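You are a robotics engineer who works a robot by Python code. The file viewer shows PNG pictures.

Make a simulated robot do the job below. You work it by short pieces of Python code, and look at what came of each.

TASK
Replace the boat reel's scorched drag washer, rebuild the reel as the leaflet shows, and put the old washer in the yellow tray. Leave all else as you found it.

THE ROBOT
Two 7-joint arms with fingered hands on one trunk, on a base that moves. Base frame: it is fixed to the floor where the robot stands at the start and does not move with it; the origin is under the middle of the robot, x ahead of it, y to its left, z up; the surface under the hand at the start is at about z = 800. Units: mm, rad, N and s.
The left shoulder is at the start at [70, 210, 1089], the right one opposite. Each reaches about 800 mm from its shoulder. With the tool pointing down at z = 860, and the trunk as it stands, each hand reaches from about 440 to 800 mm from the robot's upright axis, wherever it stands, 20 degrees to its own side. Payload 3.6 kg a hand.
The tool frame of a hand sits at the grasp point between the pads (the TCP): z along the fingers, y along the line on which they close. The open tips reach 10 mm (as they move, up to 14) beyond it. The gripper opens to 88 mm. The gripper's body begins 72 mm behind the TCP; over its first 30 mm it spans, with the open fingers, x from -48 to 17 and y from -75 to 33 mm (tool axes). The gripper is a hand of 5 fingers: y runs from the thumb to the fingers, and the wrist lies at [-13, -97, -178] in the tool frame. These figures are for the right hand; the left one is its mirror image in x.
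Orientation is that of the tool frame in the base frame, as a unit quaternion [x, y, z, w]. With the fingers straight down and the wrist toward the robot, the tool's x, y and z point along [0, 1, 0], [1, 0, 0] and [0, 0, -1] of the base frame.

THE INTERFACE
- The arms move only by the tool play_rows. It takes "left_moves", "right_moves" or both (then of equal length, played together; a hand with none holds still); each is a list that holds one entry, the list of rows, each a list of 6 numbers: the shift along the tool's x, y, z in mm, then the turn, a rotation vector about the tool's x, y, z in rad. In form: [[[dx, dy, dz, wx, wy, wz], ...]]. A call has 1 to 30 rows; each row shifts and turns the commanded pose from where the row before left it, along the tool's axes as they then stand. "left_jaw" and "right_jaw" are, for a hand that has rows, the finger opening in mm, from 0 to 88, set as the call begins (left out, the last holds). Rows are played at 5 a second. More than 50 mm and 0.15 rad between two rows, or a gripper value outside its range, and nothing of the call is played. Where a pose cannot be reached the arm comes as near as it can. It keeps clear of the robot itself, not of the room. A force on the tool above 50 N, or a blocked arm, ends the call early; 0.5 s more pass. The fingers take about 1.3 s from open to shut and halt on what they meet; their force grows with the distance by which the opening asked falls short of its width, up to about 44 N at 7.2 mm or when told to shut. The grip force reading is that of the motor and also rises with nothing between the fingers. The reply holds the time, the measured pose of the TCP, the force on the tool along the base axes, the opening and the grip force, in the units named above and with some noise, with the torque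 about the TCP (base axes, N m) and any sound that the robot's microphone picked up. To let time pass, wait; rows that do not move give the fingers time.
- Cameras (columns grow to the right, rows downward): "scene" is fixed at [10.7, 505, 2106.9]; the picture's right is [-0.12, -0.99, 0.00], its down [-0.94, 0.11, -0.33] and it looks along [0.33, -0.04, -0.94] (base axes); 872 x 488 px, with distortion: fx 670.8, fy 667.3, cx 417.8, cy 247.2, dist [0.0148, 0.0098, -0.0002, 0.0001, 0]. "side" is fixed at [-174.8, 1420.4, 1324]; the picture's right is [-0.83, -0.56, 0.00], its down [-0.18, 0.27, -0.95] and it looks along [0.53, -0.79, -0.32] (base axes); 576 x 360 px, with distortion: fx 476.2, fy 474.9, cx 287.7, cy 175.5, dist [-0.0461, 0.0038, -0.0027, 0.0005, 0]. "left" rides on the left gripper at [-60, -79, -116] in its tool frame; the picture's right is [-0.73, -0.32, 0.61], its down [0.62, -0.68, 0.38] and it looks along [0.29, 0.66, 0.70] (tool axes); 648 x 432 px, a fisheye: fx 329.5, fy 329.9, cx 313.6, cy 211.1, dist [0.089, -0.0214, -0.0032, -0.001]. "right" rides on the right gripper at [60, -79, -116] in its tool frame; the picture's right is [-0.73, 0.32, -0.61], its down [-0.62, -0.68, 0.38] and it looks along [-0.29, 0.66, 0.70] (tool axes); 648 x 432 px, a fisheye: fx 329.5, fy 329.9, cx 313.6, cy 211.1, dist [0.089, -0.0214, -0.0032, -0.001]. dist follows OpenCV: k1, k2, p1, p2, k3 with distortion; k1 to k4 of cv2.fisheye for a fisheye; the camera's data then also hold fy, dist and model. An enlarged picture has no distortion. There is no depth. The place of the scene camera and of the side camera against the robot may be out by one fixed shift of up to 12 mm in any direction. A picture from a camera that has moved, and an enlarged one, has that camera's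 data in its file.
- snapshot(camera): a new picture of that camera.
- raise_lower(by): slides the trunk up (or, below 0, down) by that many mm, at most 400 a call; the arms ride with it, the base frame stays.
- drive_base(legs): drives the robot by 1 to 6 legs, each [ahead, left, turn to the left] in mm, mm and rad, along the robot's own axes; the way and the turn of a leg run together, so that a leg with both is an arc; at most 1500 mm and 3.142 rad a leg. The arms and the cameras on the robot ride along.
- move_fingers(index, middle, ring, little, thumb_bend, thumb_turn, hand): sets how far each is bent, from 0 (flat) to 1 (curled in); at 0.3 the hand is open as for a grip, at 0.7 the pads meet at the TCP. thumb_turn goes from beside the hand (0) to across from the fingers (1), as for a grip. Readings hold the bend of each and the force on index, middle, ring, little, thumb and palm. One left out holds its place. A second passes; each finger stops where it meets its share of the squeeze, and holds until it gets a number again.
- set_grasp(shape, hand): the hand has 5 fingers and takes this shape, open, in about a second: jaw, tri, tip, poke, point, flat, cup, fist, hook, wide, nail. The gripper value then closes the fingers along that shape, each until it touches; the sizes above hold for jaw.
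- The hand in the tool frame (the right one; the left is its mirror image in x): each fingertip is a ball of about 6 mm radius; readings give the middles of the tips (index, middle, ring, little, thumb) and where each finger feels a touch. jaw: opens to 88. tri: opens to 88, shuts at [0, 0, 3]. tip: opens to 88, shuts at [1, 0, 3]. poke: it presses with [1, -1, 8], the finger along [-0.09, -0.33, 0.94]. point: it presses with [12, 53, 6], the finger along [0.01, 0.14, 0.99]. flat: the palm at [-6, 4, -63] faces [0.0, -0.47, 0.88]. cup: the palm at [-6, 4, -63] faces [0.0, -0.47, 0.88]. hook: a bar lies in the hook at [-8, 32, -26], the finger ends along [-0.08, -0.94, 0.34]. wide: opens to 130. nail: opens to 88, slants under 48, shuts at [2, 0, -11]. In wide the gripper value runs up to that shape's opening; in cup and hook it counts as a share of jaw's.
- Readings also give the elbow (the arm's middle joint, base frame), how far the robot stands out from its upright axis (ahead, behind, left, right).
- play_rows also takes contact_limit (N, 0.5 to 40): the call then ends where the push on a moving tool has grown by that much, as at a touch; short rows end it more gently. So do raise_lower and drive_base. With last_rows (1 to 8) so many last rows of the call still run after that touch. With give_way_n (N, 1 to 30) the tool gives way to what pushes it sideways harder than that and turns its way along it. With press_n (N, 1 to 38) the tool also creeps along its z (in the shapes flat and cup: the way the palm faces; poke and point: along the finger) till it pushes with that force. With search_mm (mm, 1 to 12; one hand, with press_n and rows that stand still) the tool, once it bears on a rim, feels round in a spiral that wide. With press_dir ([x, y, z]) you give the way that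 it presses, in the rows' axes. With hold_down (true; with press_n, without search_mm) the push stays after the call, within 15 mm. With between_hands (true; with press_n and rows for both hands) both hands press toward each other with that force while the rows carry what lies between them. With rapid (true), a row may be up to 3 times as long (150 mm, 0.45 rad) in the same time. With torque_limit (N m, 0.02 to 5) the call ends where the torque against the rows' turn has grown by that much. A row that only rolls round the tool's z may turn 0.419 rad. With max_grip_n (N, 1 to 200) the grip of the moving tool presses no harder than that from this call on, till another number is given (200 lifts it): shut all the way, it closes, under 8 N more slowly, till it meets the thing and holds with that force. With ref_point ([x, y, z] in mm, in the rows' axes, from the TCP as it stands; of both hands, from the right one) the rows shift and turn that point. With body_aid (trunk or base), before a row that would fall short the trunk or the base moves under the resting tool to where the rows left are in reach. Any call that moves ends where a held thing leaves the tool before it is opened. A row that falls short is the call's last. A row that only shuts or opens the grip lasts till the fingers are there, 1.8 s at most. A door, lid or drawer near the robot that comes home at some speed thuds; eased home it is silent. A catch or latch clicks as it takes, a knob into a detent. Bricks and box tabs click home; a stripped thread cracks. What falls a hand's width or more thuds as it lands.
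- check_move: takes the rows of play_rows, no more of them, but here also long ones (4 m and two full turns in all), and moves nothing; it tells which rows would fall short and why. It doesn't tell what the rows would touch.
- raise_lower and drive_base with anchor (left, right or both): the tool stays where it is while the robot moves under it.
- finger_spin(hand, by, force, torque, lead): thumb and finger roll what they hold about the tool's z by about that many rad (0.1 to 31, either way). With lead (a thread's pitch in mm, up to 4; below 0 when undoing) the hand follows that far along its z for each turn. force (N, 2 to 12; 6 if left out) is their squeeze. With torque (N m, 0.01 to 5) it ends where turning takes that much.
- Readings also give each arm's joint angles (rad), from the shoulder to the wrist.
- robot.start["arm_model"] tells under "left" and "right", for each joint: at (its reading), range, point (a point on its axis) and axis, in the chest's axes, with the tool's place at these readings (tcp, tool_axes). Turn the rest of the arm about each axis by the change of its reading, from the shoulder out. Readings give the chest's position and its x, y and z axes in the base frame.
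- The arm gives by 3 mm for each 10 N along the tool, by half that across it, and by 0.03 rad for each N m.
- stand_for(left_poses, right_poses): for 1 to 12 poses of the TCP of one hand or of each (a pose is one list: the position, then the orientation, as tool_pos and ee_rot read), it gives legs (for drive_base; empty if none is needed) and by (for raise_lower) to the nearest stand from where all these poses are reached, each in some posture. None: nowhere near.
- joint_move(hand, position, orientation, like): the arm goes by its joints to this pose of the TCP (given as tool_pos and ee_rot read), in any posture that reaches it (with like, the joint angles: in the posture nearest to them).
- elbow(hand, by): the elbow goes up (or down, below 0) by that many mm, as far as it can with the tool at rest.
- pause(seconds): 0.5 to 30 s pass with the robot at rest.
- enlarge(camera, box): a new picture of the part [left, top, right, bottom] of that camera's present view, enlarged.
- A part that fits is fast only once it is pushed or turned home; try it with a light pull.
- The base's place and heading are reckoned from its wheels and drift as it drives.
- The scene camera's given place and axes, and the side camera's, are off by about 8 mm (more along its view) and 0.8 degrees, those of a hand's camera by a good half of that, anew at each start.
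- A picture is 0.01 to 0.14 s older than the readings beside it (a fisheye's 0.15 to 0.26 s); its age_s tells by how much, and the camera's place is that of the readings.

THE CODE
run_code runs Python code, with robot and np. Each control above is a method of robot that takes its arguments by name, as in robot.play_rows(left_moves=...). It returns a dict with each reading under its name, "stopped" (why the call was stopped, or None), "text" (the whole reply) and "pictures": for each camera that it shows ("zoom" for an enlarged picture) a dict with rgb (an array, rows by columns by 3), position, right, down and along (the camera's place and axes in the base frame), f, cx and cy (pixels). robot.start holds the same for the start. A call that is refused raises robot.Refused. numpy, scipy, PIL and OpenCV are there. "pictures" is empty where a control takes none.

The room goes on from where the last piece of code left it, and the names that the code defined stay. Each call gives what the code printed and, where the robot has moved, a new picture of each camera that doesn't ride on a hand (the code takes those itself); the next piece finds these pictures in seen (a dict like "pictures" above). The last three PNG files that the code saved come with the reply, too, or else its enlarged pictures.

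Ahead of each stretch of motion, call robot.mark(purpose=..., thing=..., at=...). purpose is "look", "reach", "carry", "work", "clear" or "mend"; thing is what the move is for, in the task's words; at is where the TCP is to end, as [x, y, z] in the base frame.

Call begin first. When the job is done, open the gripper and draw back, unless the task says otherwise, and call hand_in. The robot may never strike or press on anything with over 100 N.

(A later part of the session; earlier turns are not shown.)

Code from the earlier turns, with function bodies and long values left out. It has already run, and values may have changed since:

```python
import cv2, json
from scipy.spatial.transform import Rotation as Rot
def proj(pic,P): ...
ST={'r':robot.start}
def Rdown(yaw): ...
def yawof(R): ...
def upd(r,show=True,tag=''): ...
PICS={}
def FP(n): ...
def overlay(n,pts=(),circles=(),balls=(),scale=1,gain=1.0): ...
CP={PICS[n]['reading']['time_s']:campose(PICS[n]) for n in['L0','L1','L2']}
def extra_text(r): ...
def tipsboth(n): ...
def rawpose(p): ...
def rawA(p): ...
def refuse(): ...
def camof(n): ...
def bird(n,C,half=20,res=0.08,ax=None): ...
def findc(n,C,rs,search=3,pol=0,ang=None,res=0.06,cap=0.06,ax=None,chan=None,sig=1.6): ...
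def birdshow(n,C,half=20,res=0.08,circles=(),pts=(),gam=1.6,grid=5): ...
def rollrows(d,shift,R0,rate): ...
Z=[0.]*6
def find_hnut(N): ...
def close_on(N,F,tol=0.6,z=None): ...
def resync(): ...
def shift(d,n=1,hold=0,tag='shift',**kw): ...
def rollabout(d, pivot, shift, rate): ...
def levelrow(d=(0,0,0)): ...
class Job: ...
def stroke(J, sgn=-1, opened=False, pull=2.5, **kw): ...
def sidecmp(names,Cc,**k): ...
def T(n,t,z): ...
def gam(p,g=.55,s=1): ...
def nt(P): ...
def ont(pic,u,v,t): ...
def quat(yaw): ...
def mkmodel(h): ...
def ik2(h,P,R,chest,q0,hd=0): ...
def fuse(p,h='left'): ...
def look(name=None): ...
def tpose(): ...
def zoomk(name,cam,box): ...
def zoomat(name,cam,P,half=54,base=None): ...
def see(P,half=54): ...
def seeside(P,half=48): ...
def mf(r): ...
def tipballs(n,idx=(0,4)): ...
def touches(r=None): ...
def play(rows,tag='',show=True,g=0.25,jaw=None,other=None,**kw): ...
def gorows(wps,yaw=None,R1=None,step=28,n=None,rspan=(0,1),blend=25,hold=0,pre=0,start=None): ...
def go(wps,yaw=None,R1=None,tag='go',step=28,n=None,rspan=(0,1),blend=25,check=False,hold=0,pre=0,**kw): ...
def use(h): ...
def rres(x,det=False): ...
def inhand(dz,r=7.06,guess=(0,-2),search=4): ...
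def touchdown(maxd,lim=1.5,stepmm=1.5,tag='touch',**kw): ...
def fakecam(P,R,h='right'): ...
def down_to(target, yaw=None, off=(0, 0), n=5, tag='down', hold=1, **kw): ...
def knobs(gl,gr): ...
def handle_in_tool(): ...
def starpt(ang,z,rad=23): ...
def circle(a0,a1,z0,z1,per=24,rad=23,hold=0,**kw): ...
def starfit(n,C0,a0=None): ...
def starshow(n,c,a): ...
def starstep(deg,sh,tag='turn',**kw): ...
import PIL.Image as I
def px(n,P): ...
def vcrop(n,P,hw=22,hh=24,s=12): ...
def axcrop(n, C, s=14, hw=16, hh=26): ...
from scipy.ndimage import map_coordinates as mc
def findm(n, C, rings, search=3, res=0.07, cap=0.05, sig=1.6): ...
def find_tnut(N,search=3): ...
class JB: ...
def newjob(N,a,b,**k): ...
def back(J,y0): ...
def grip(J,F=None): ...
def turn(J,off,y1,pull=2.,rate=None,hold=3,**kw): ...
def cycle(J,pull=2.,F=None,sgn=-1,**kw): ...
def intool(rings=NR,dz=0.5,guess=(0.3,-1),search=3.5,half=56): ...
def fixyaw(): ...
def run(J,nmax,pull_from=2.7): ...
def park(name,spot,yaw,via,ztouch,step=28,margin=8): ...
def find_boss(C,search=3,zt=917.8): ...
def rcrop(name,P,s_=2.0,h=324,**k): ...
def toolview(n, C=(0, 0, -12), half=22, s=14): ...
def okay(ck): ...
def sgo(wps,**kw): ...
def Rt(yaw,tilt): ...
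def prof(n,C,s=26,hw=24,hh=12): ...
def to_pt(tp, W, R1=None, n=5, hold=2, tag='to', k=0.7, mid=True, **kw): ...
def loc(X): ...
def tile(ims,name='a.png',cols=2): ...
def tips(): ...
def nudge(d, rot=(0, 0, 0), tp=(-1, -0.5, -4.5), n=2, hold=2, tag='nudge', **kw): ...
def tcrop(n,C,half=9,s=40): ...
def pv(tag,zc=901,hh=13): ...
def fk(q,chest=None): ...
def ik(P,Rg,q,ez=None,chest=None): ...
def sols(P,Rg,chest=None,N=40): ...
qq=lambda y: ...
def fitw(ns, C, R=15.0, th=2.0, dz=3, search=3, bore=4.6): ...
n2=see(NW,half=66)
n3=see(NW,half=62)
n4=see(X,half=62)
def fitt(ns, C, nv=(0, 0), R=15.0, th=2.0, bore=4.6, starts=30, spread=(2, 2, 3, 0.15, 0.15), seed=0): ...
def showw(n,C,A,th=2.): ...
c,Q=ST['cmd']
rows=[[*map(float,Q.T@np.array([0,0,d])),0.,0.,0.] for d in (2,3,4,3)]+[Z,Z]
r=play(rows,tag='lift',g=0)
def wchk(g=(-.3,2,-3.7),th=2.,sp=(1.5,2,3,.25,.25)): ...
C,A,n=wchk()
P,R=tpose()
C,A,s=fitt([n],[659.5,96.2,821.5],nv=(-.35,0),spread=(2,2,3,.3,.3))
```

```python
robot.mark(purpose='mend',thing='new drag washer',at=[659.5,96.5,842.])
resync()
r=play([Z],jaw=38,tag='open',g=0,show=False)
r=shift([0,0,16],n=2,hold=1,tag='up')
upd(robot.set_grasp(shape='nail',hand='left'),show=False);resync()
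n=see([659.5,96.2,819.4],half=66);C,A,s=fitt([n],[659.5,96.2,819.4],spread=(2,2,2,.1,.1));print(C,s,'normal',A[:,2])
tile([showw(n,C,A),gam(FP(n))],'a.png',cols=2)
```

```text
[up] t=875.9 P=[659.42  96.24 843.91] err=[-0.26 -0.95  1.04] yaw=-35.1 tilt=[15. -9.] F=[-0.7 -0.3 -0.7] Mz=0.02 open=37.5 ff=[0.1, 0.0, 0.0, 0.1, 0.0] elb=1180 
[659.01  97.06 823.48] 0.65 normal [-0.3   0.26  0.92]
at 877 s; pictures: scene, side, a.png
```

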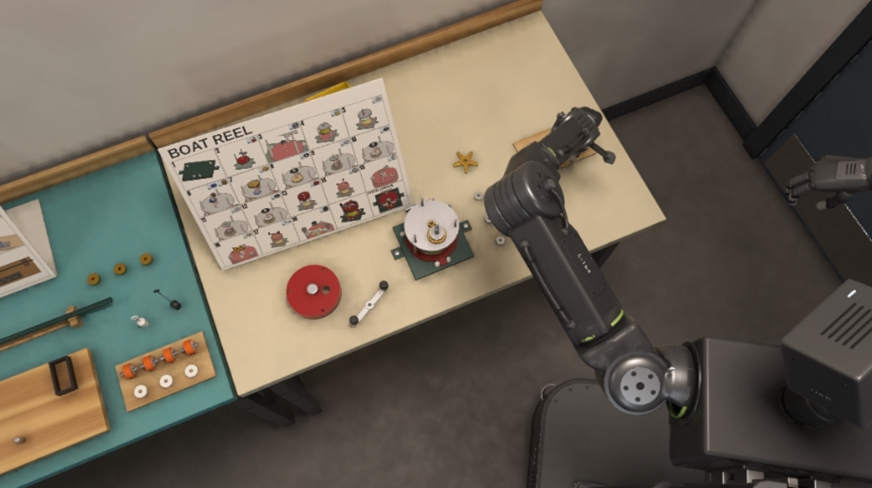

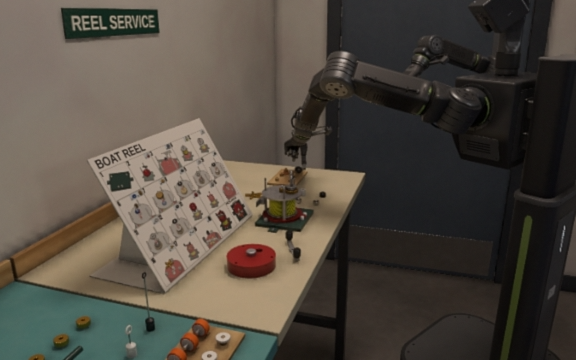

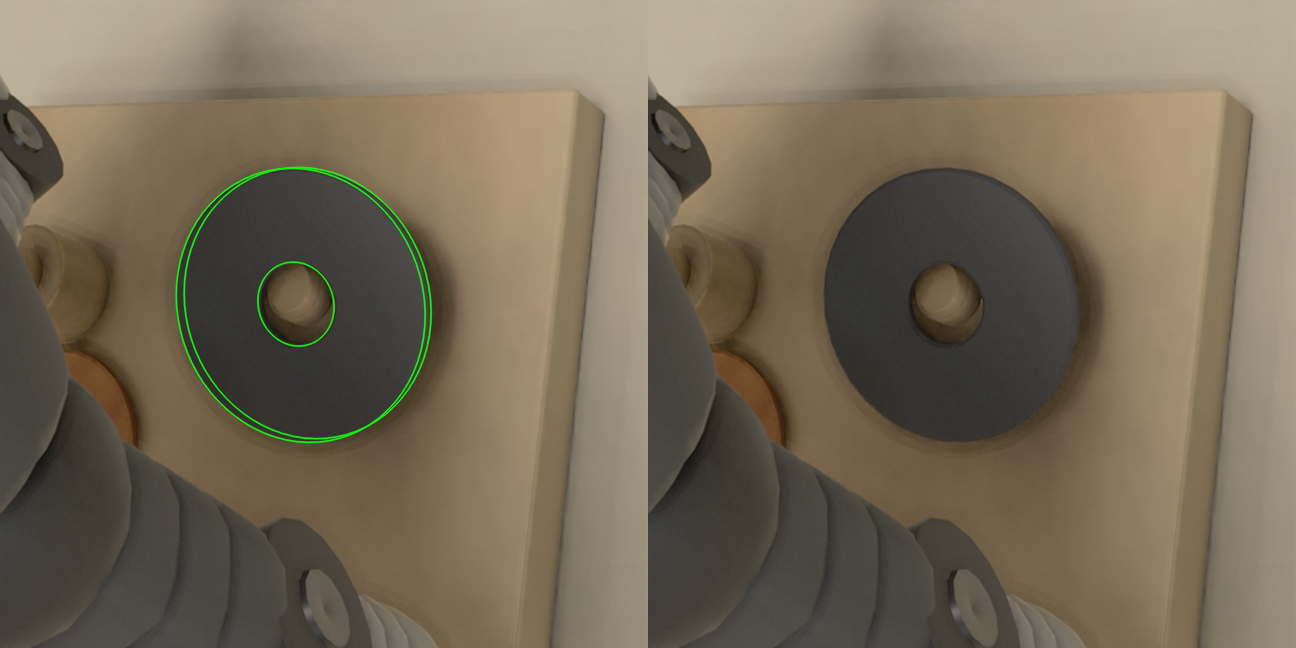

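```python
Cw=C.copy();nvw=A[:,2].copy();hd=np.arctan2(-nvw[1],-nvw[0]);print(np.degrees(hd))
uy=np.array([np.cos(hd),np.sin(hd),0])
low=Cw-15*nvw[2]*uy;low[2]=Cw[2]-15*np.hypot(*nvw[:2]);print('low edge',low)
R1=Rdown(hd)@Rot.from_rotvec([-0.012,0,0]).as_matrix()
thumbnail=np.array([-0.5,-22.7,-5.2])
r=to_pt(thumbnail,[*(low-2.0*uy)[:2],817.2],R1=R1,n=6,hold=2,jaw=40,max_grip_n=2,tag='down',contact_limit=1.5)
print(r['left_fingertips'],touches(r))
n=see([659.5,96.2,821],half=62);C,A,s=fitt([n],Cw,nv=nvw[:2]/nvw[2],spread=(2,2,2,.1,.1));print(C,s,'tool',loc(C),'normal',A[:,2])
tile([showw(n,C,A),gam(FP(n))],'a.png',cols=2)
```

```text
-41.1068634670165
low edge [648.65 106.1  817.5 ]
[down] t=879.0 P=[664.19  93.41 811.47] err=[-0.43  0.58 -0.8 ] yaw=-40.8 tilt=[ 14. -10.] F=[-0.01  0.2   0.14] Mz=0.01 open=40.7 ff=[0.0, 0.0, 0.0, 0.0, 0.0] elb=1174 
[[-0.5, 25.5, -9.7], [6.9, -3.1, -38.9], [21.1, -5.5, -45.9], [30.5, -6.0, -52.3], [-1.5, -27.2, -12.5]] [None, None, None, None, None]
[659.34  97.41 822.54] 0.57 tool [ -0.11  -6.1  -11.17] normal [-0.32  0.24  0.92]
at 879 s; pictures: scene, side, a.png
```

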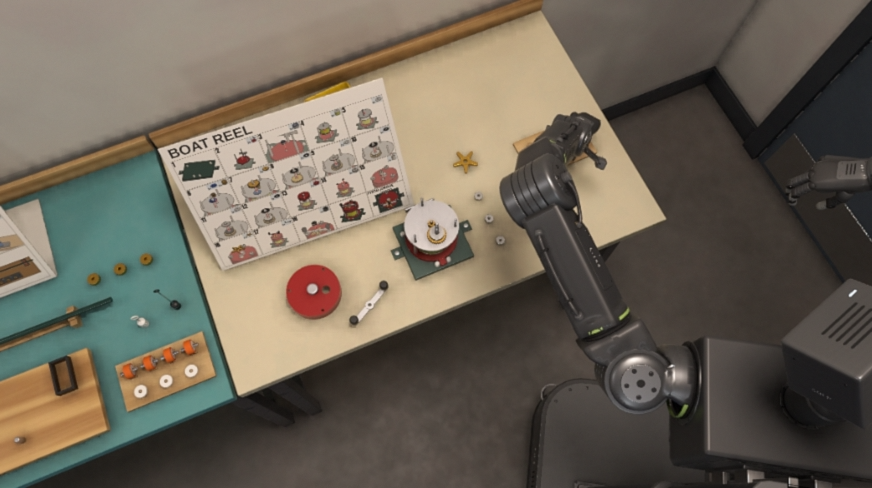

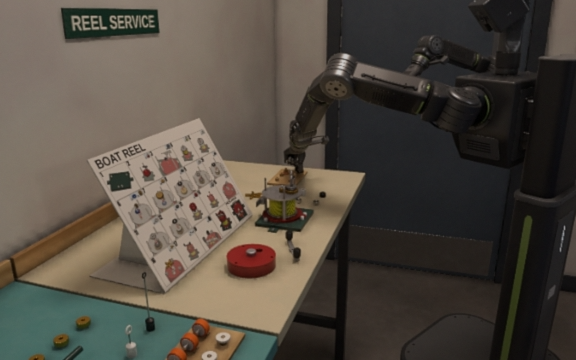

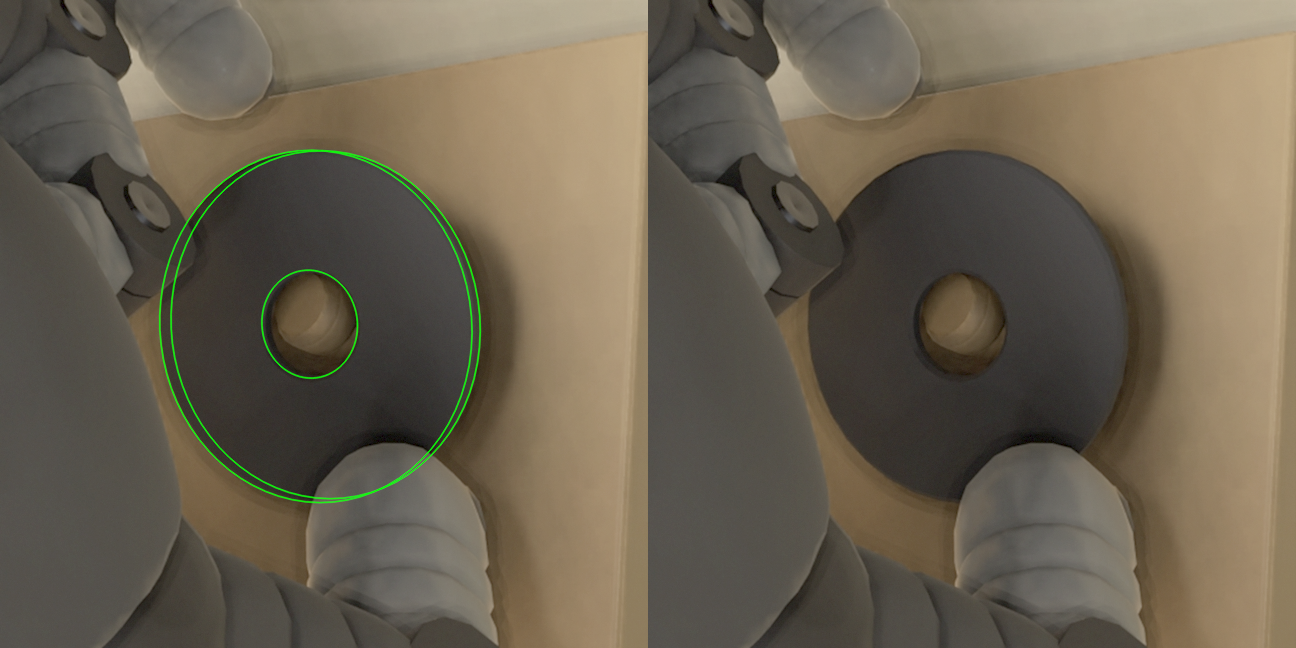

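```python
r=play([[0.,1.5,1.4,0.,0.,0.],[0.,1.7,0.,0.,0.,0.],[0.,1.,0.,0.,0.,0.],[0.,.8,0.,0.,0.,0.],Z,Z],tag='push',g=0,contact_limit=1.5)
print(touches(r))
n=see([659.5,96.2,821],half=62);C,A,s=fitt([n],[660,96.5,821],nv=(-.15,.12),spread=(2,2,3,.22,.22));print(C,s,'tool',loc(C),'normal',A[:,2])
tile([showw(n,C,A),gam(FP(n))],'a.png',cols=2)
```

```text
[push] t=880.4 P=[667.93  89.76 811.12] err=[-0.37  0.08  0.38] yaw=-41.3 tilt=[ 12. -11.] F=[-0.54  0.17  0.18] Mz=0.01 open=40.7 ff=[0.1, 0.2, 0.1, 0.0, 0.5] elb=1175 
[None, None, None, None, [-1.3, -23.0, -5.8]]
[660.21  96.31 824.32] 0.56 tool [ -0.18  -9.9  -13.36] normal [-0.28  0.47  0.83]
at 881 s; pictures: scene, side, a.png
```

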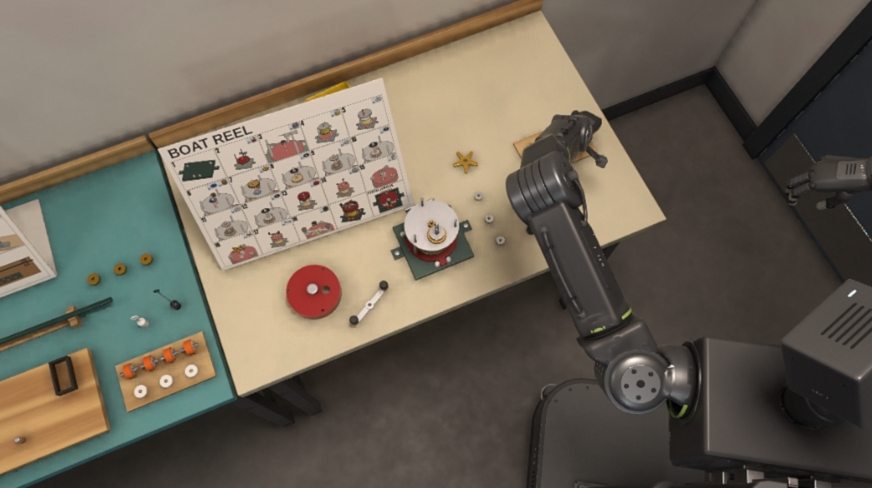

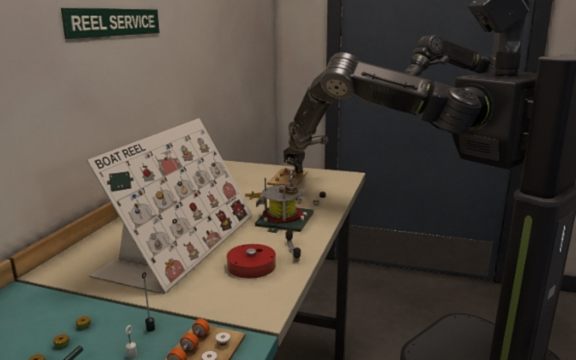

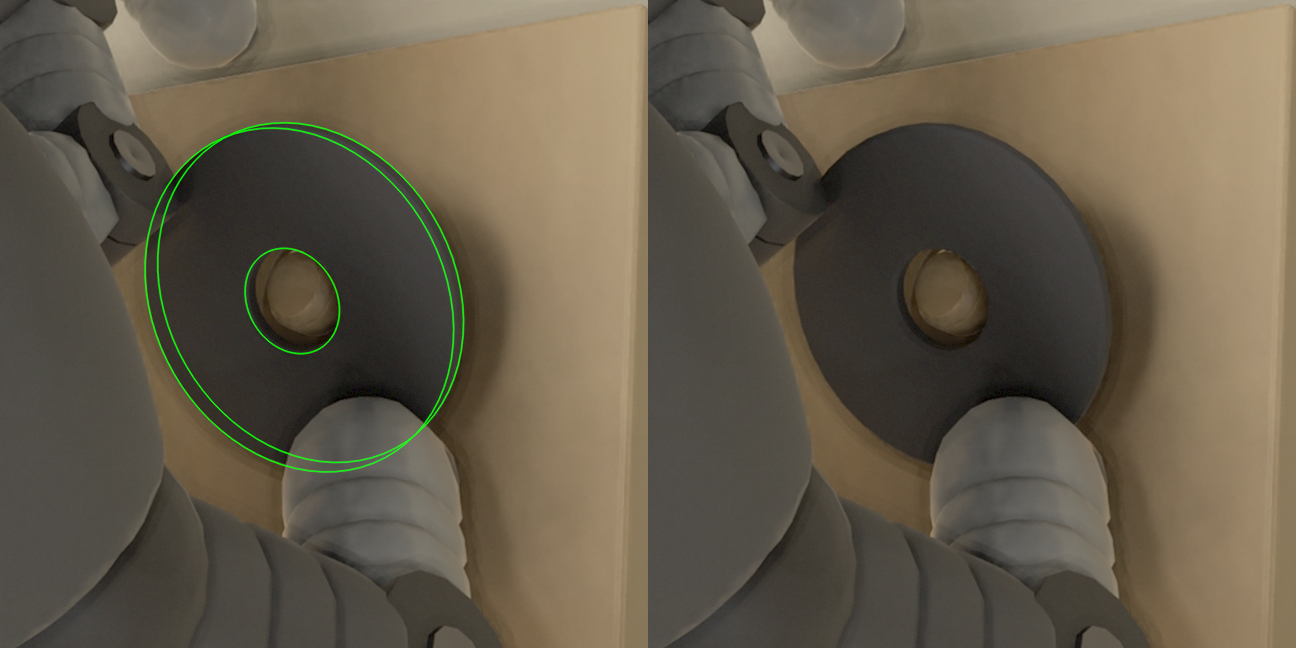

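```python
r=play([[-0.4,-3.,-0.6,0.,0.,0.],[-0.5,-4.,0.,0.,0.,0.],[-0.3,-2.5,0.,0.,0.,0.],Z,Z],tag='centre',g=0)
n=see([659.5,96.2,820],half=62);C,A,s=fitt([n],[660,96.5,820.5],nv=(-.05,.05),spread=(2,2,3,.25,.25));print(C,s,'tool',loc(C),'normal',A[:,2],r['left_fingertips'])
tile([showw(n,C,A),gam(FP(n))],'a.png',cols=2)
```

```text
[centre] t=882.0 P=[661.18  94.57 811.59] err=[ 0.84 -0.45  0.38] yaw=-41.3 tilt=[ 13. -11.] F=[0.45 0.1  0.53] Mz=0.0 open=40.7 ff=[0.0, 0.0, 0.0, 0.0, 0.0] elb=1179 
[660.18  95.44 823.63] 0.58 tool [ -0.    -1.11 -12.06] normal [-0.36  0.18  0.91] [[-0.5, 25.5, -9.7], [6.9, -3.1, -38.9], [21.1, -5.5, -45.9], [30.5, -6.0, -52.3], [-0.4, -27.0, -11.4]]
at 882 s; pictures: scene, side, a.png
```

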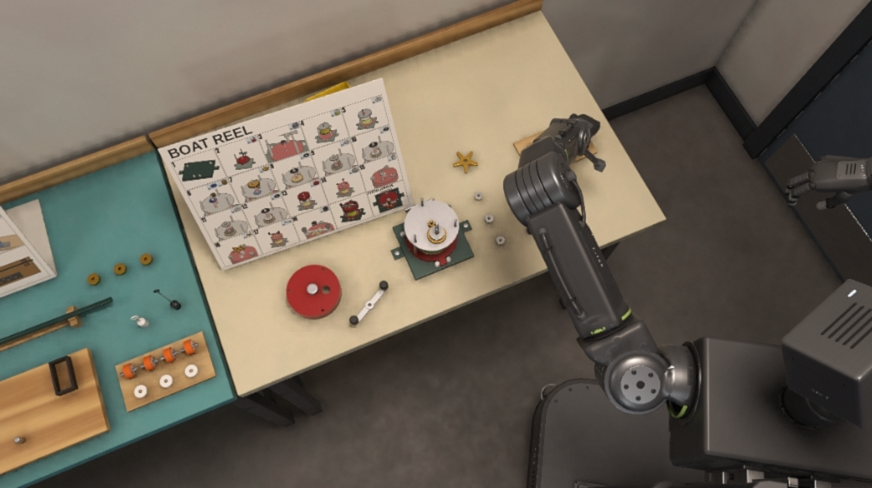

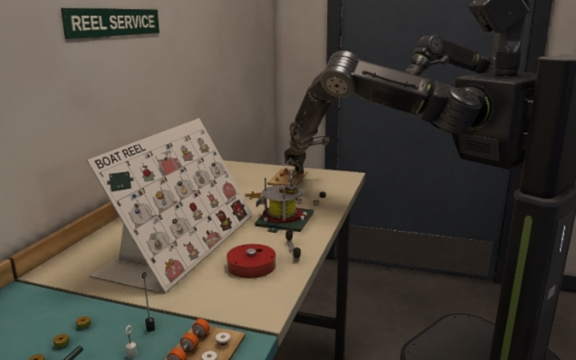

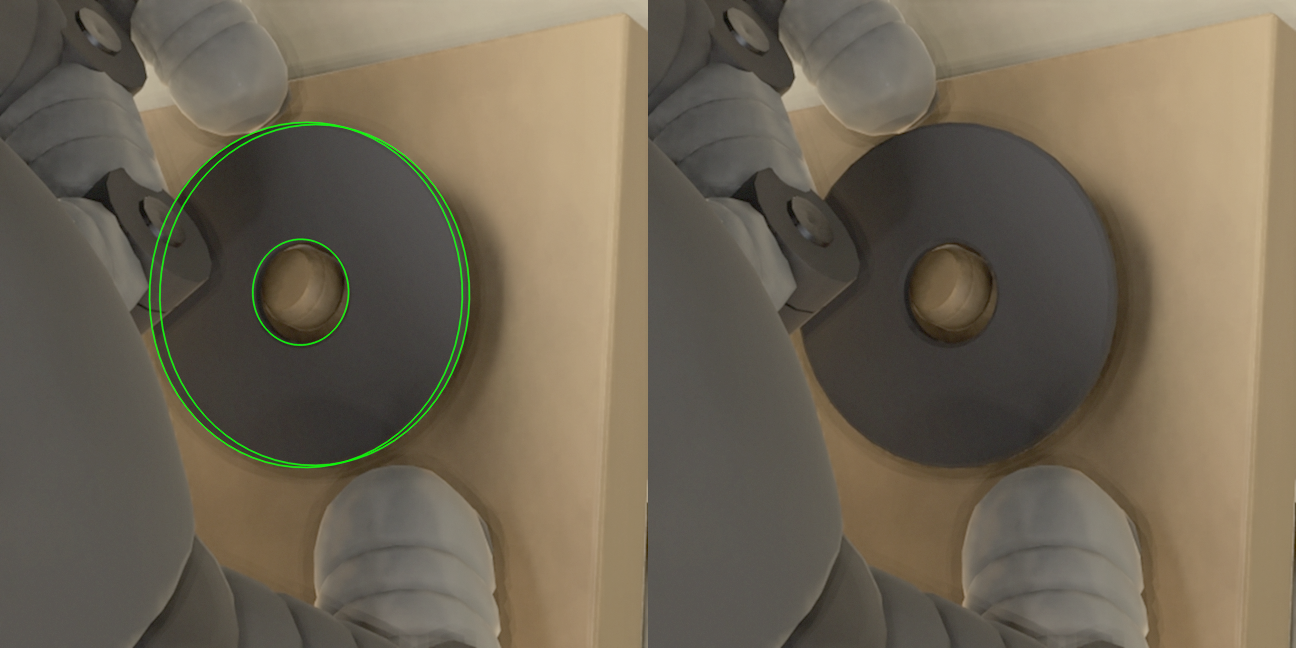

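```python
r=shift([0,0,15.5],n=2,hold=0,tag='up',show=False)
r=play([[0.,-0.8,0.,0.,0.,0.],Z],jaw=13,max_grip_n=8,tag='narrow',show=False)
r=shift([0,0,816.3-tpose()[0][2]],n=5,hold=1,tag='press',contact_limit=1.5)
print(touches(r),r['left_fingertips'])
n=see([659.5,96.2,820],half=62);C,A,s=fitt([n],[660,96.5,820],nv=(-.03,.03),spread=(2,2,2,.2,.2));print(C,s,'tool',loc(C),'normal',A[:,2])
tile([showw(n,C,A),gam(FP(n))],'a.png',cols=2)
```

```text
[press] t=886.5 P=[659.64  95.3  819.36] err=[-0.15 -0.29  3.39] yaw=-41.3 tilt=[ 13. -11.] F=[ 0.   0.  -0.1] Mz=0.03 open=13.7 ff=[0.0, 0.0, 0.0, 0.0, 0.0] elb=1180 ["stopped in row 6 (left hand): the force on the tool changed by as much as was asked; the commanded pose now lies on the row's line, as far along as the tool got"]
[None, None, None, None, None] [[-2.8, 13.3, -9.8], [6.9, -3.1, -38.9], [21.1, -5.5, -45.9], [30.5, -6.0, -52.3], [-1.6, -13.5, -11.8]]
[661.4   94.83 822.38] 0.39 tool [ 0.81  1.68 -3.  ] normal [-0.04  0.03  1.  ]
at 887 s; pictures: scene, side, a.png
```

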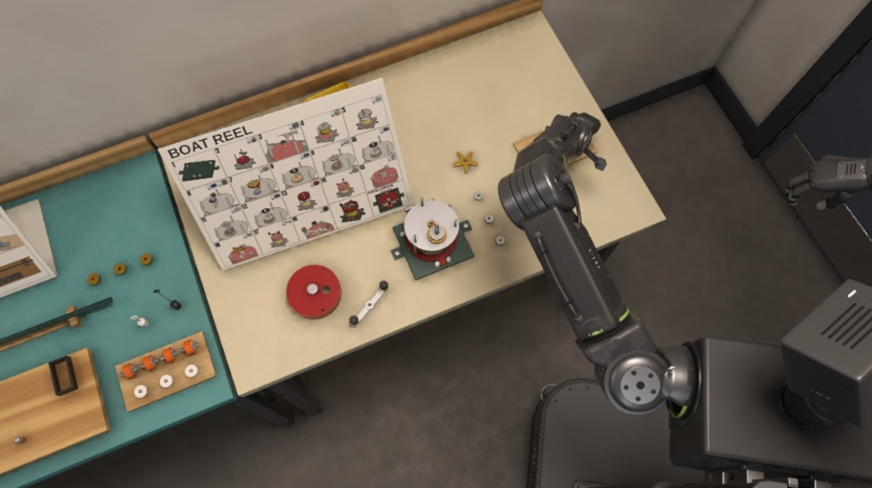

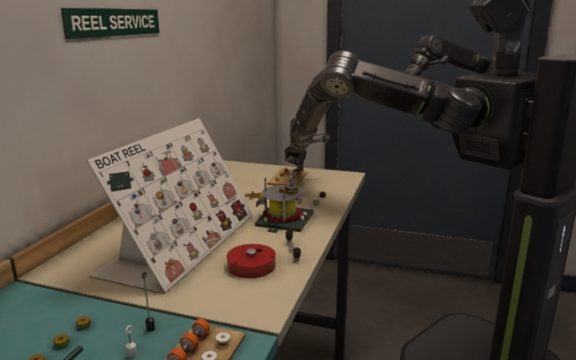

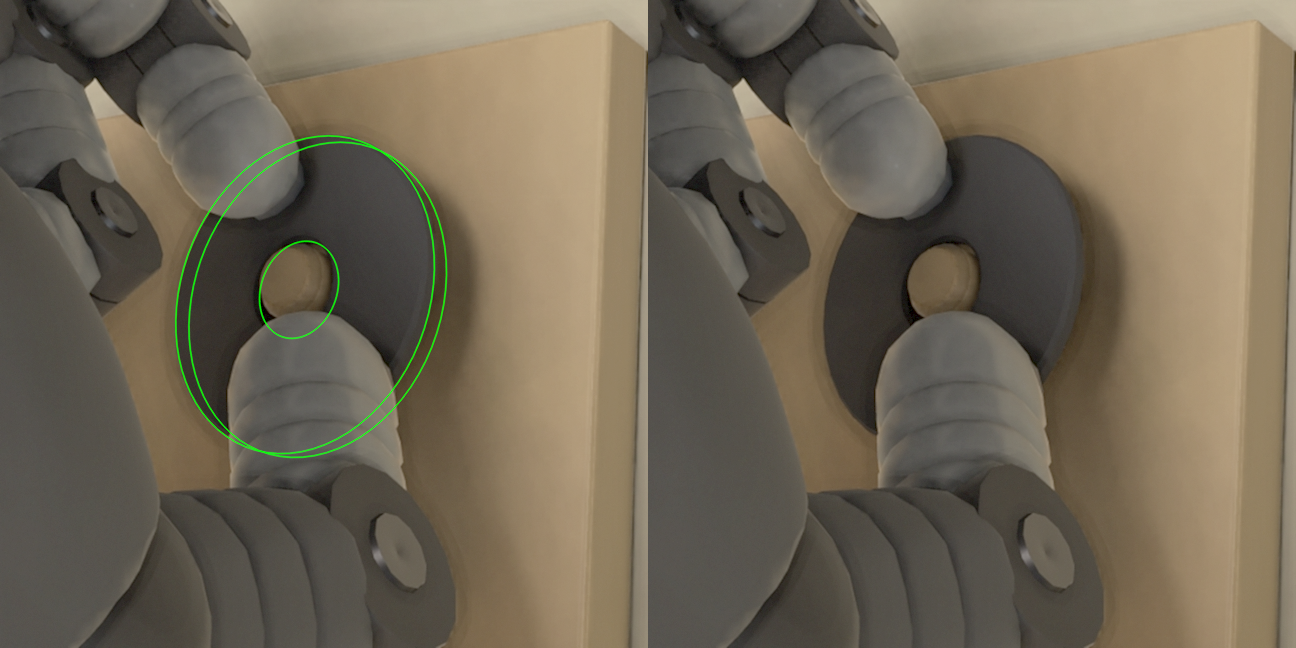

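```python
r=play([Z,Z],jaw=32,max_grip_n=2,tag='open',g=0)
n=see([659.5,96.2,820],half=62)
for k in (n3,n2,n):
    t=PICS[k]['reading']['time_s'];P_,R_=CP[t]
    C,A,s=fitt([k],[660,96,821],nv=(0,0),spread=(2,2,2,.1,.1));X,s2=fitw([k],C,search=1.6,dz=3);print(k,'fitt',C,s,np.round(A[:,2],2),'fitw',X,s2)
tile([showw(n,C,A),gam(FP(n))],'a.png',cols=2);print(r['left_fingertips'])
```

```text
[open] t=887.5 P=[659.73  95.29 819.35] err=[ 0.09 -0.01 -0.01] yaw=-41.3 tilt=[ 13. -11.] F=[-0.03 -0.25  0.18] Mz=-0.02 open=31.4 ff=[0.0, 0.1, 0.0, 0.0, 0.0] elb=1180 
L397 fitt [659.84  96.17 819.87] 0.64 [ 0.01 -0.01  1.  ] fitw [660.18  96.2  819.41] 0.51
L396 fitt [657.88  96.16 820.3 ] 0.64 [ 0.02 -0.01  1.  ] fitw [658.5   96.15 819.42] 0.51
L405 fitt [662.97  94.83 821.41] 0.59 [ 0.03 -0.    1.  ] fitw [663.4   94.78 820.68] 0.48
[[-0.9, 22.0, -9.6], [6.9, -3.1, -38.9], [21.1, -5.5, -45.9], [30.5, -6.0, -52.3], [-1.1, -23.4, -11.2]]
at 888 s; pictures: scene, side, a.png
```

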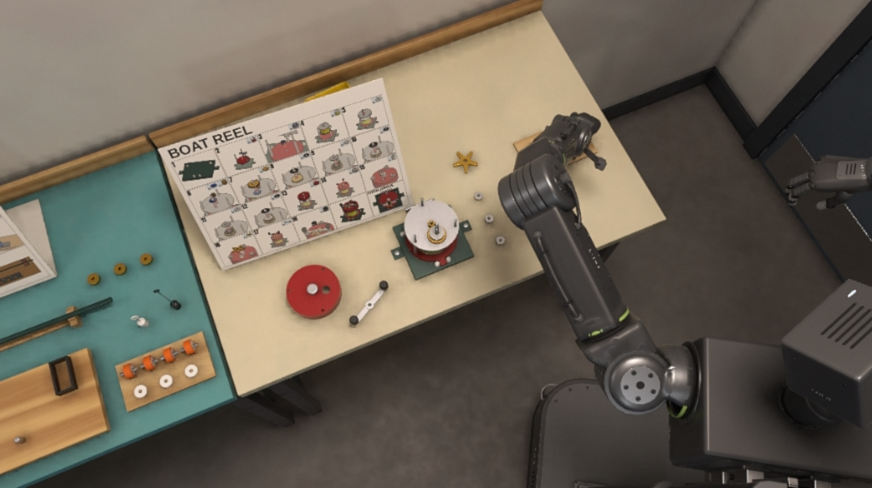

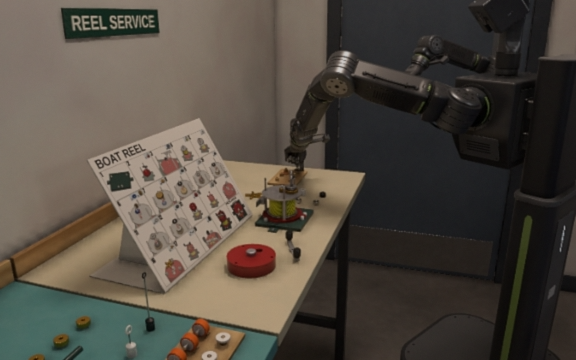

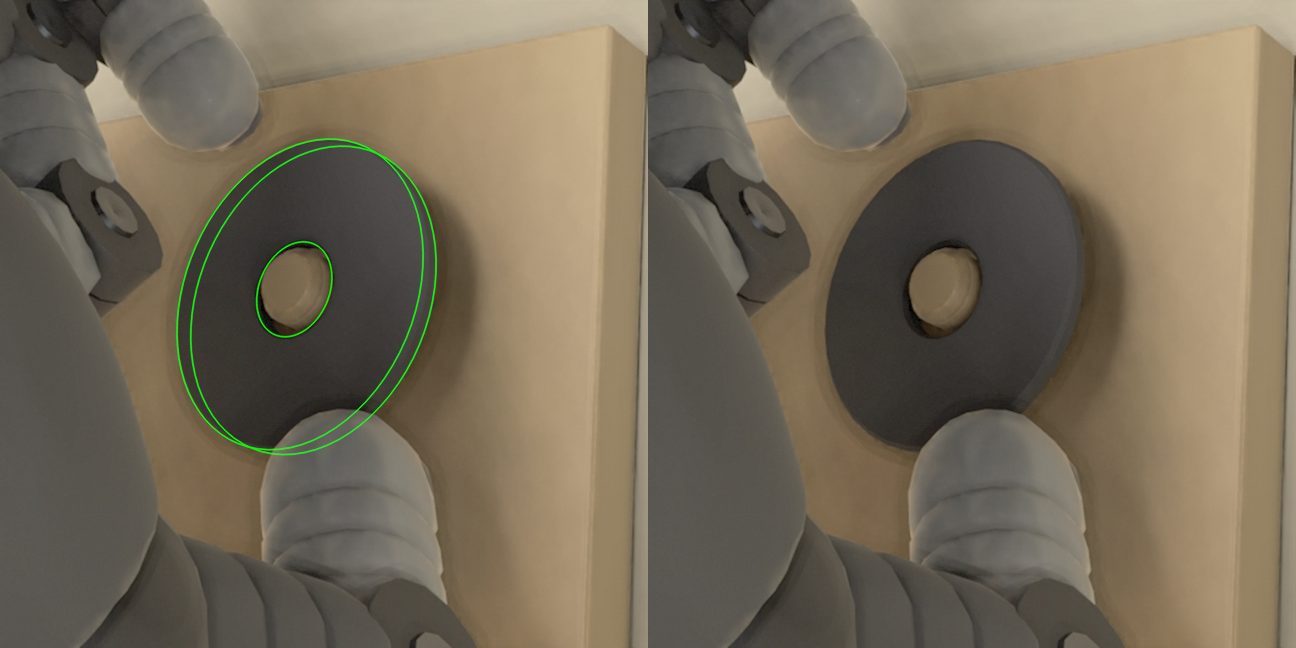

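```python
import inspect
P,R=tpose();print(P,np.degrees(yawof(R)),R[:,2]);r=ST['r'];print(r['left_fingertips'],r['left_opening'],r['left_joints'] if 'left_joints' in r else [k for k in r if 'joint' in k])
n=see([662,95,821],half=62)
C,s=fitw([n],[662,95,821]);print(C,s,loc(C))
C2,A,s2=fitt([n],[662,95,821],spread=(2,2,3,.08,.08));print(C2,s2,loc(C2),A[:,2])
tile([showw(n,C,np.eye(3)),gam(FP(n))],'a.png',cols=2)
I.fromarray(gam(FP(ST['pic']))).save('b.png')
```

```text
[659.73  95.29 819.35] -41.276168416849245 [ 0.01 -0.01 -1.  ]
[[-0.9, 22.0, -9.6], [6.9, -3.1, -38.9], [21.1, -5.5, -45.9], [30.5, -6.0, -52.3], [-1.1, -23.4, -11.2]] 31.4 ['left_joint angles', 'right_joint angles', "left joints allow a turn about the tool's z of"]
[663.22  94.81 820.78] 0.48 [ 1.95  2.97 -1.38]
[662.83  94.84 821.47] 0.59 [ 1.72  2.66 -2.07] [ 0.03 -0.01  1.  ]
at 888 s; pictures: a.png, b.png
```

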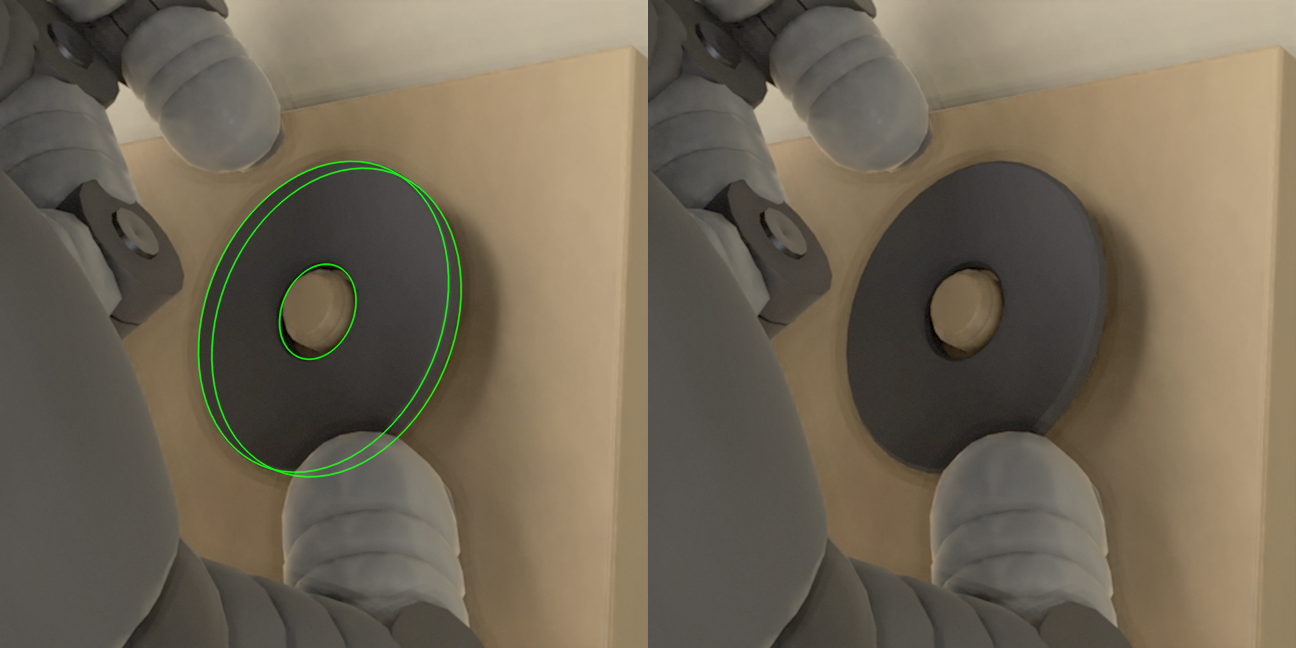

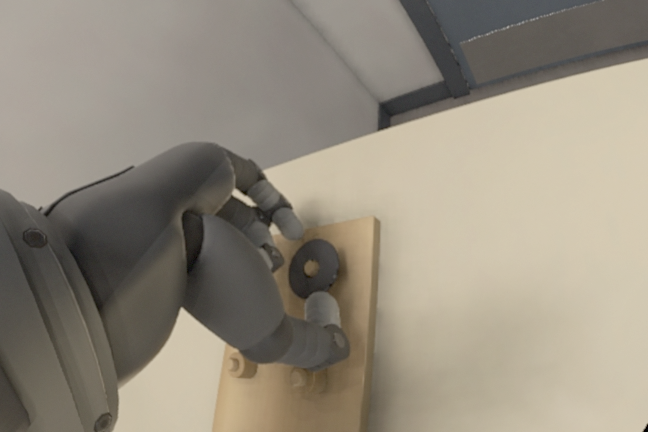

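```python
robot.mark(purpose='reach',thing='new drag washer',at=[664.5,95.5,812.5])
r=play([[3.6,3.7,0.3,0,0,0],[0,0,2.5,0,0,0],[0,0,2.5,0,0,0],Z,Z],tag='in')
P,R=tpose();n=see([663,95,821],half=62)
C,s=fitw([n],[663,95,821]);print(C,s,loc(C))
C2,A,s2=fitt([n],[663,95,821],spread=(2,2,3,.08,.08));print(C2,s2,loc(C2),A[:,2]);print(r['left_fingertips'])
tile([showw(n,C,np.eye(3)),gam(FP(n))],'a.png',cols=2)
```

```text
[in] t=888.6 P=[663.8   96.53 814.72] err=[-1.06  1.03  0.59] yaw=-41.2 tilt=[ 14. -11.] F=[0.29 0.   0.11] Mz=0.02 open=31.4 ff=[0.1, 0.0, 0.0, 0.1, 0.1] elb=1175 
[662.71  95.57 820.2 ] 0.5 [-1.44 -0.09 -5.48]
[661.86  95.7  821.23] 0.59 [-1.91 -0.8  -6.54] [ 0.02 -0.01  1.  ]
[[-0.9, 22.0, -9.6], [6.9, -3.1, -38.9], [21.1, -5.5, -45.9], [30.5, -6.0, -52.3], [-1.1, -23.4, -11.2]]
at 889 s; pictures: scene, side, a.png
```

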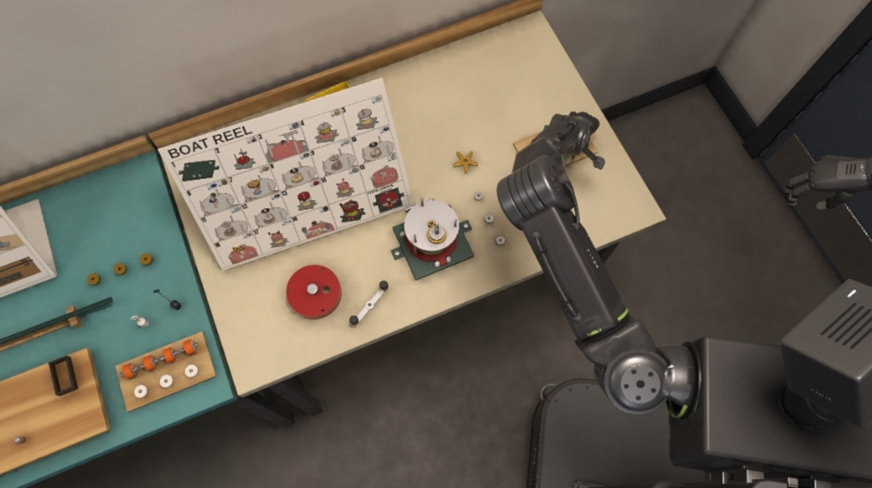

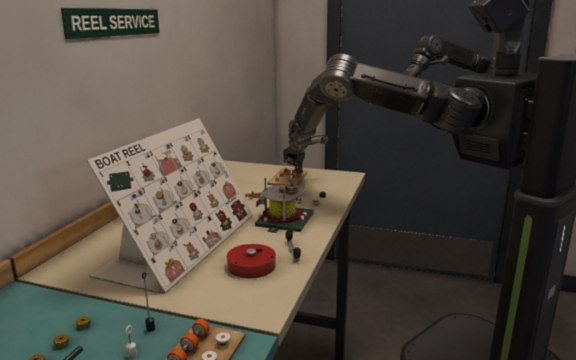

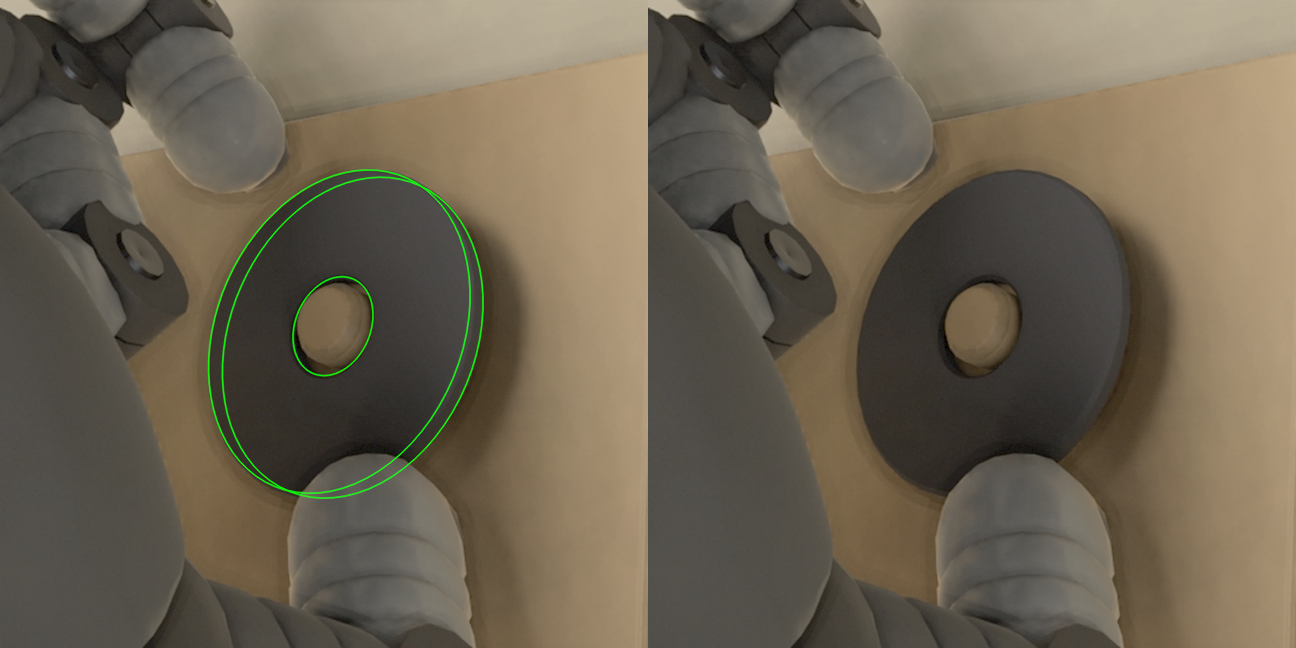

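```python
r=play([[0,0.1,1.5,0,0,0],[0,0.1,1.5,0,0,0],Z,Z],tag='in')
def wm(C0=(662.5,95.6,820.7),sp=(2,2,3,.08,.08),half=62):
    P,R=tpose();n=see(C0,half=half)
    C,s=fitw([n],C0);print('flat',np.round(C,1),s,np.round(loc(C),1))
    C2,A,s2=fitt([n],C0,spread=sp);print('tilt',np.round(C2,1),s2,np.round(loc(C2),1),'normal in tool',np.round(np.degrees(R.T@A[:,2])[:2],1));print(ST['r']['left_fingertips'])
    tile([showw(n,C2,A),gam(FP(n))],'a.png',cols=2);return n,C,C2,A
n,C,C2,A=wm()
I.fromarray(toolview(n,C=(-1,0,-9),half=26,s=14)).save('b.png')
```

```text
[in] t=889.5 P=[664.68  95.19 811.79] err=[-0.1  -0.4   0.52] yaw=-41.4 tilt=[ 14. -11.] F=[-0.19 -0.02 -0.15] Mz=0.01 open=31.4 ff=[0.0, 0.0, 0.0, 0.1, 0.0] elb=1172 
flat [663.6  94.7 820.6] 0.48 [-1.  -0.3 -8.8]
tilt [663.   94.8 821.4] 0.59 [-1.4 -0.9 -9.6] normal in tool [0.3 2.1]
[[-0.9, 22.0, -9.6], [6.9, -3.1, -38.9], [21.1, -5.5, -45.9], [30.5, -6.0, -52.3], [-1.1, -23.4, -11.2]]
at 890 s; pictures: scene, side, a.png, b.png
```

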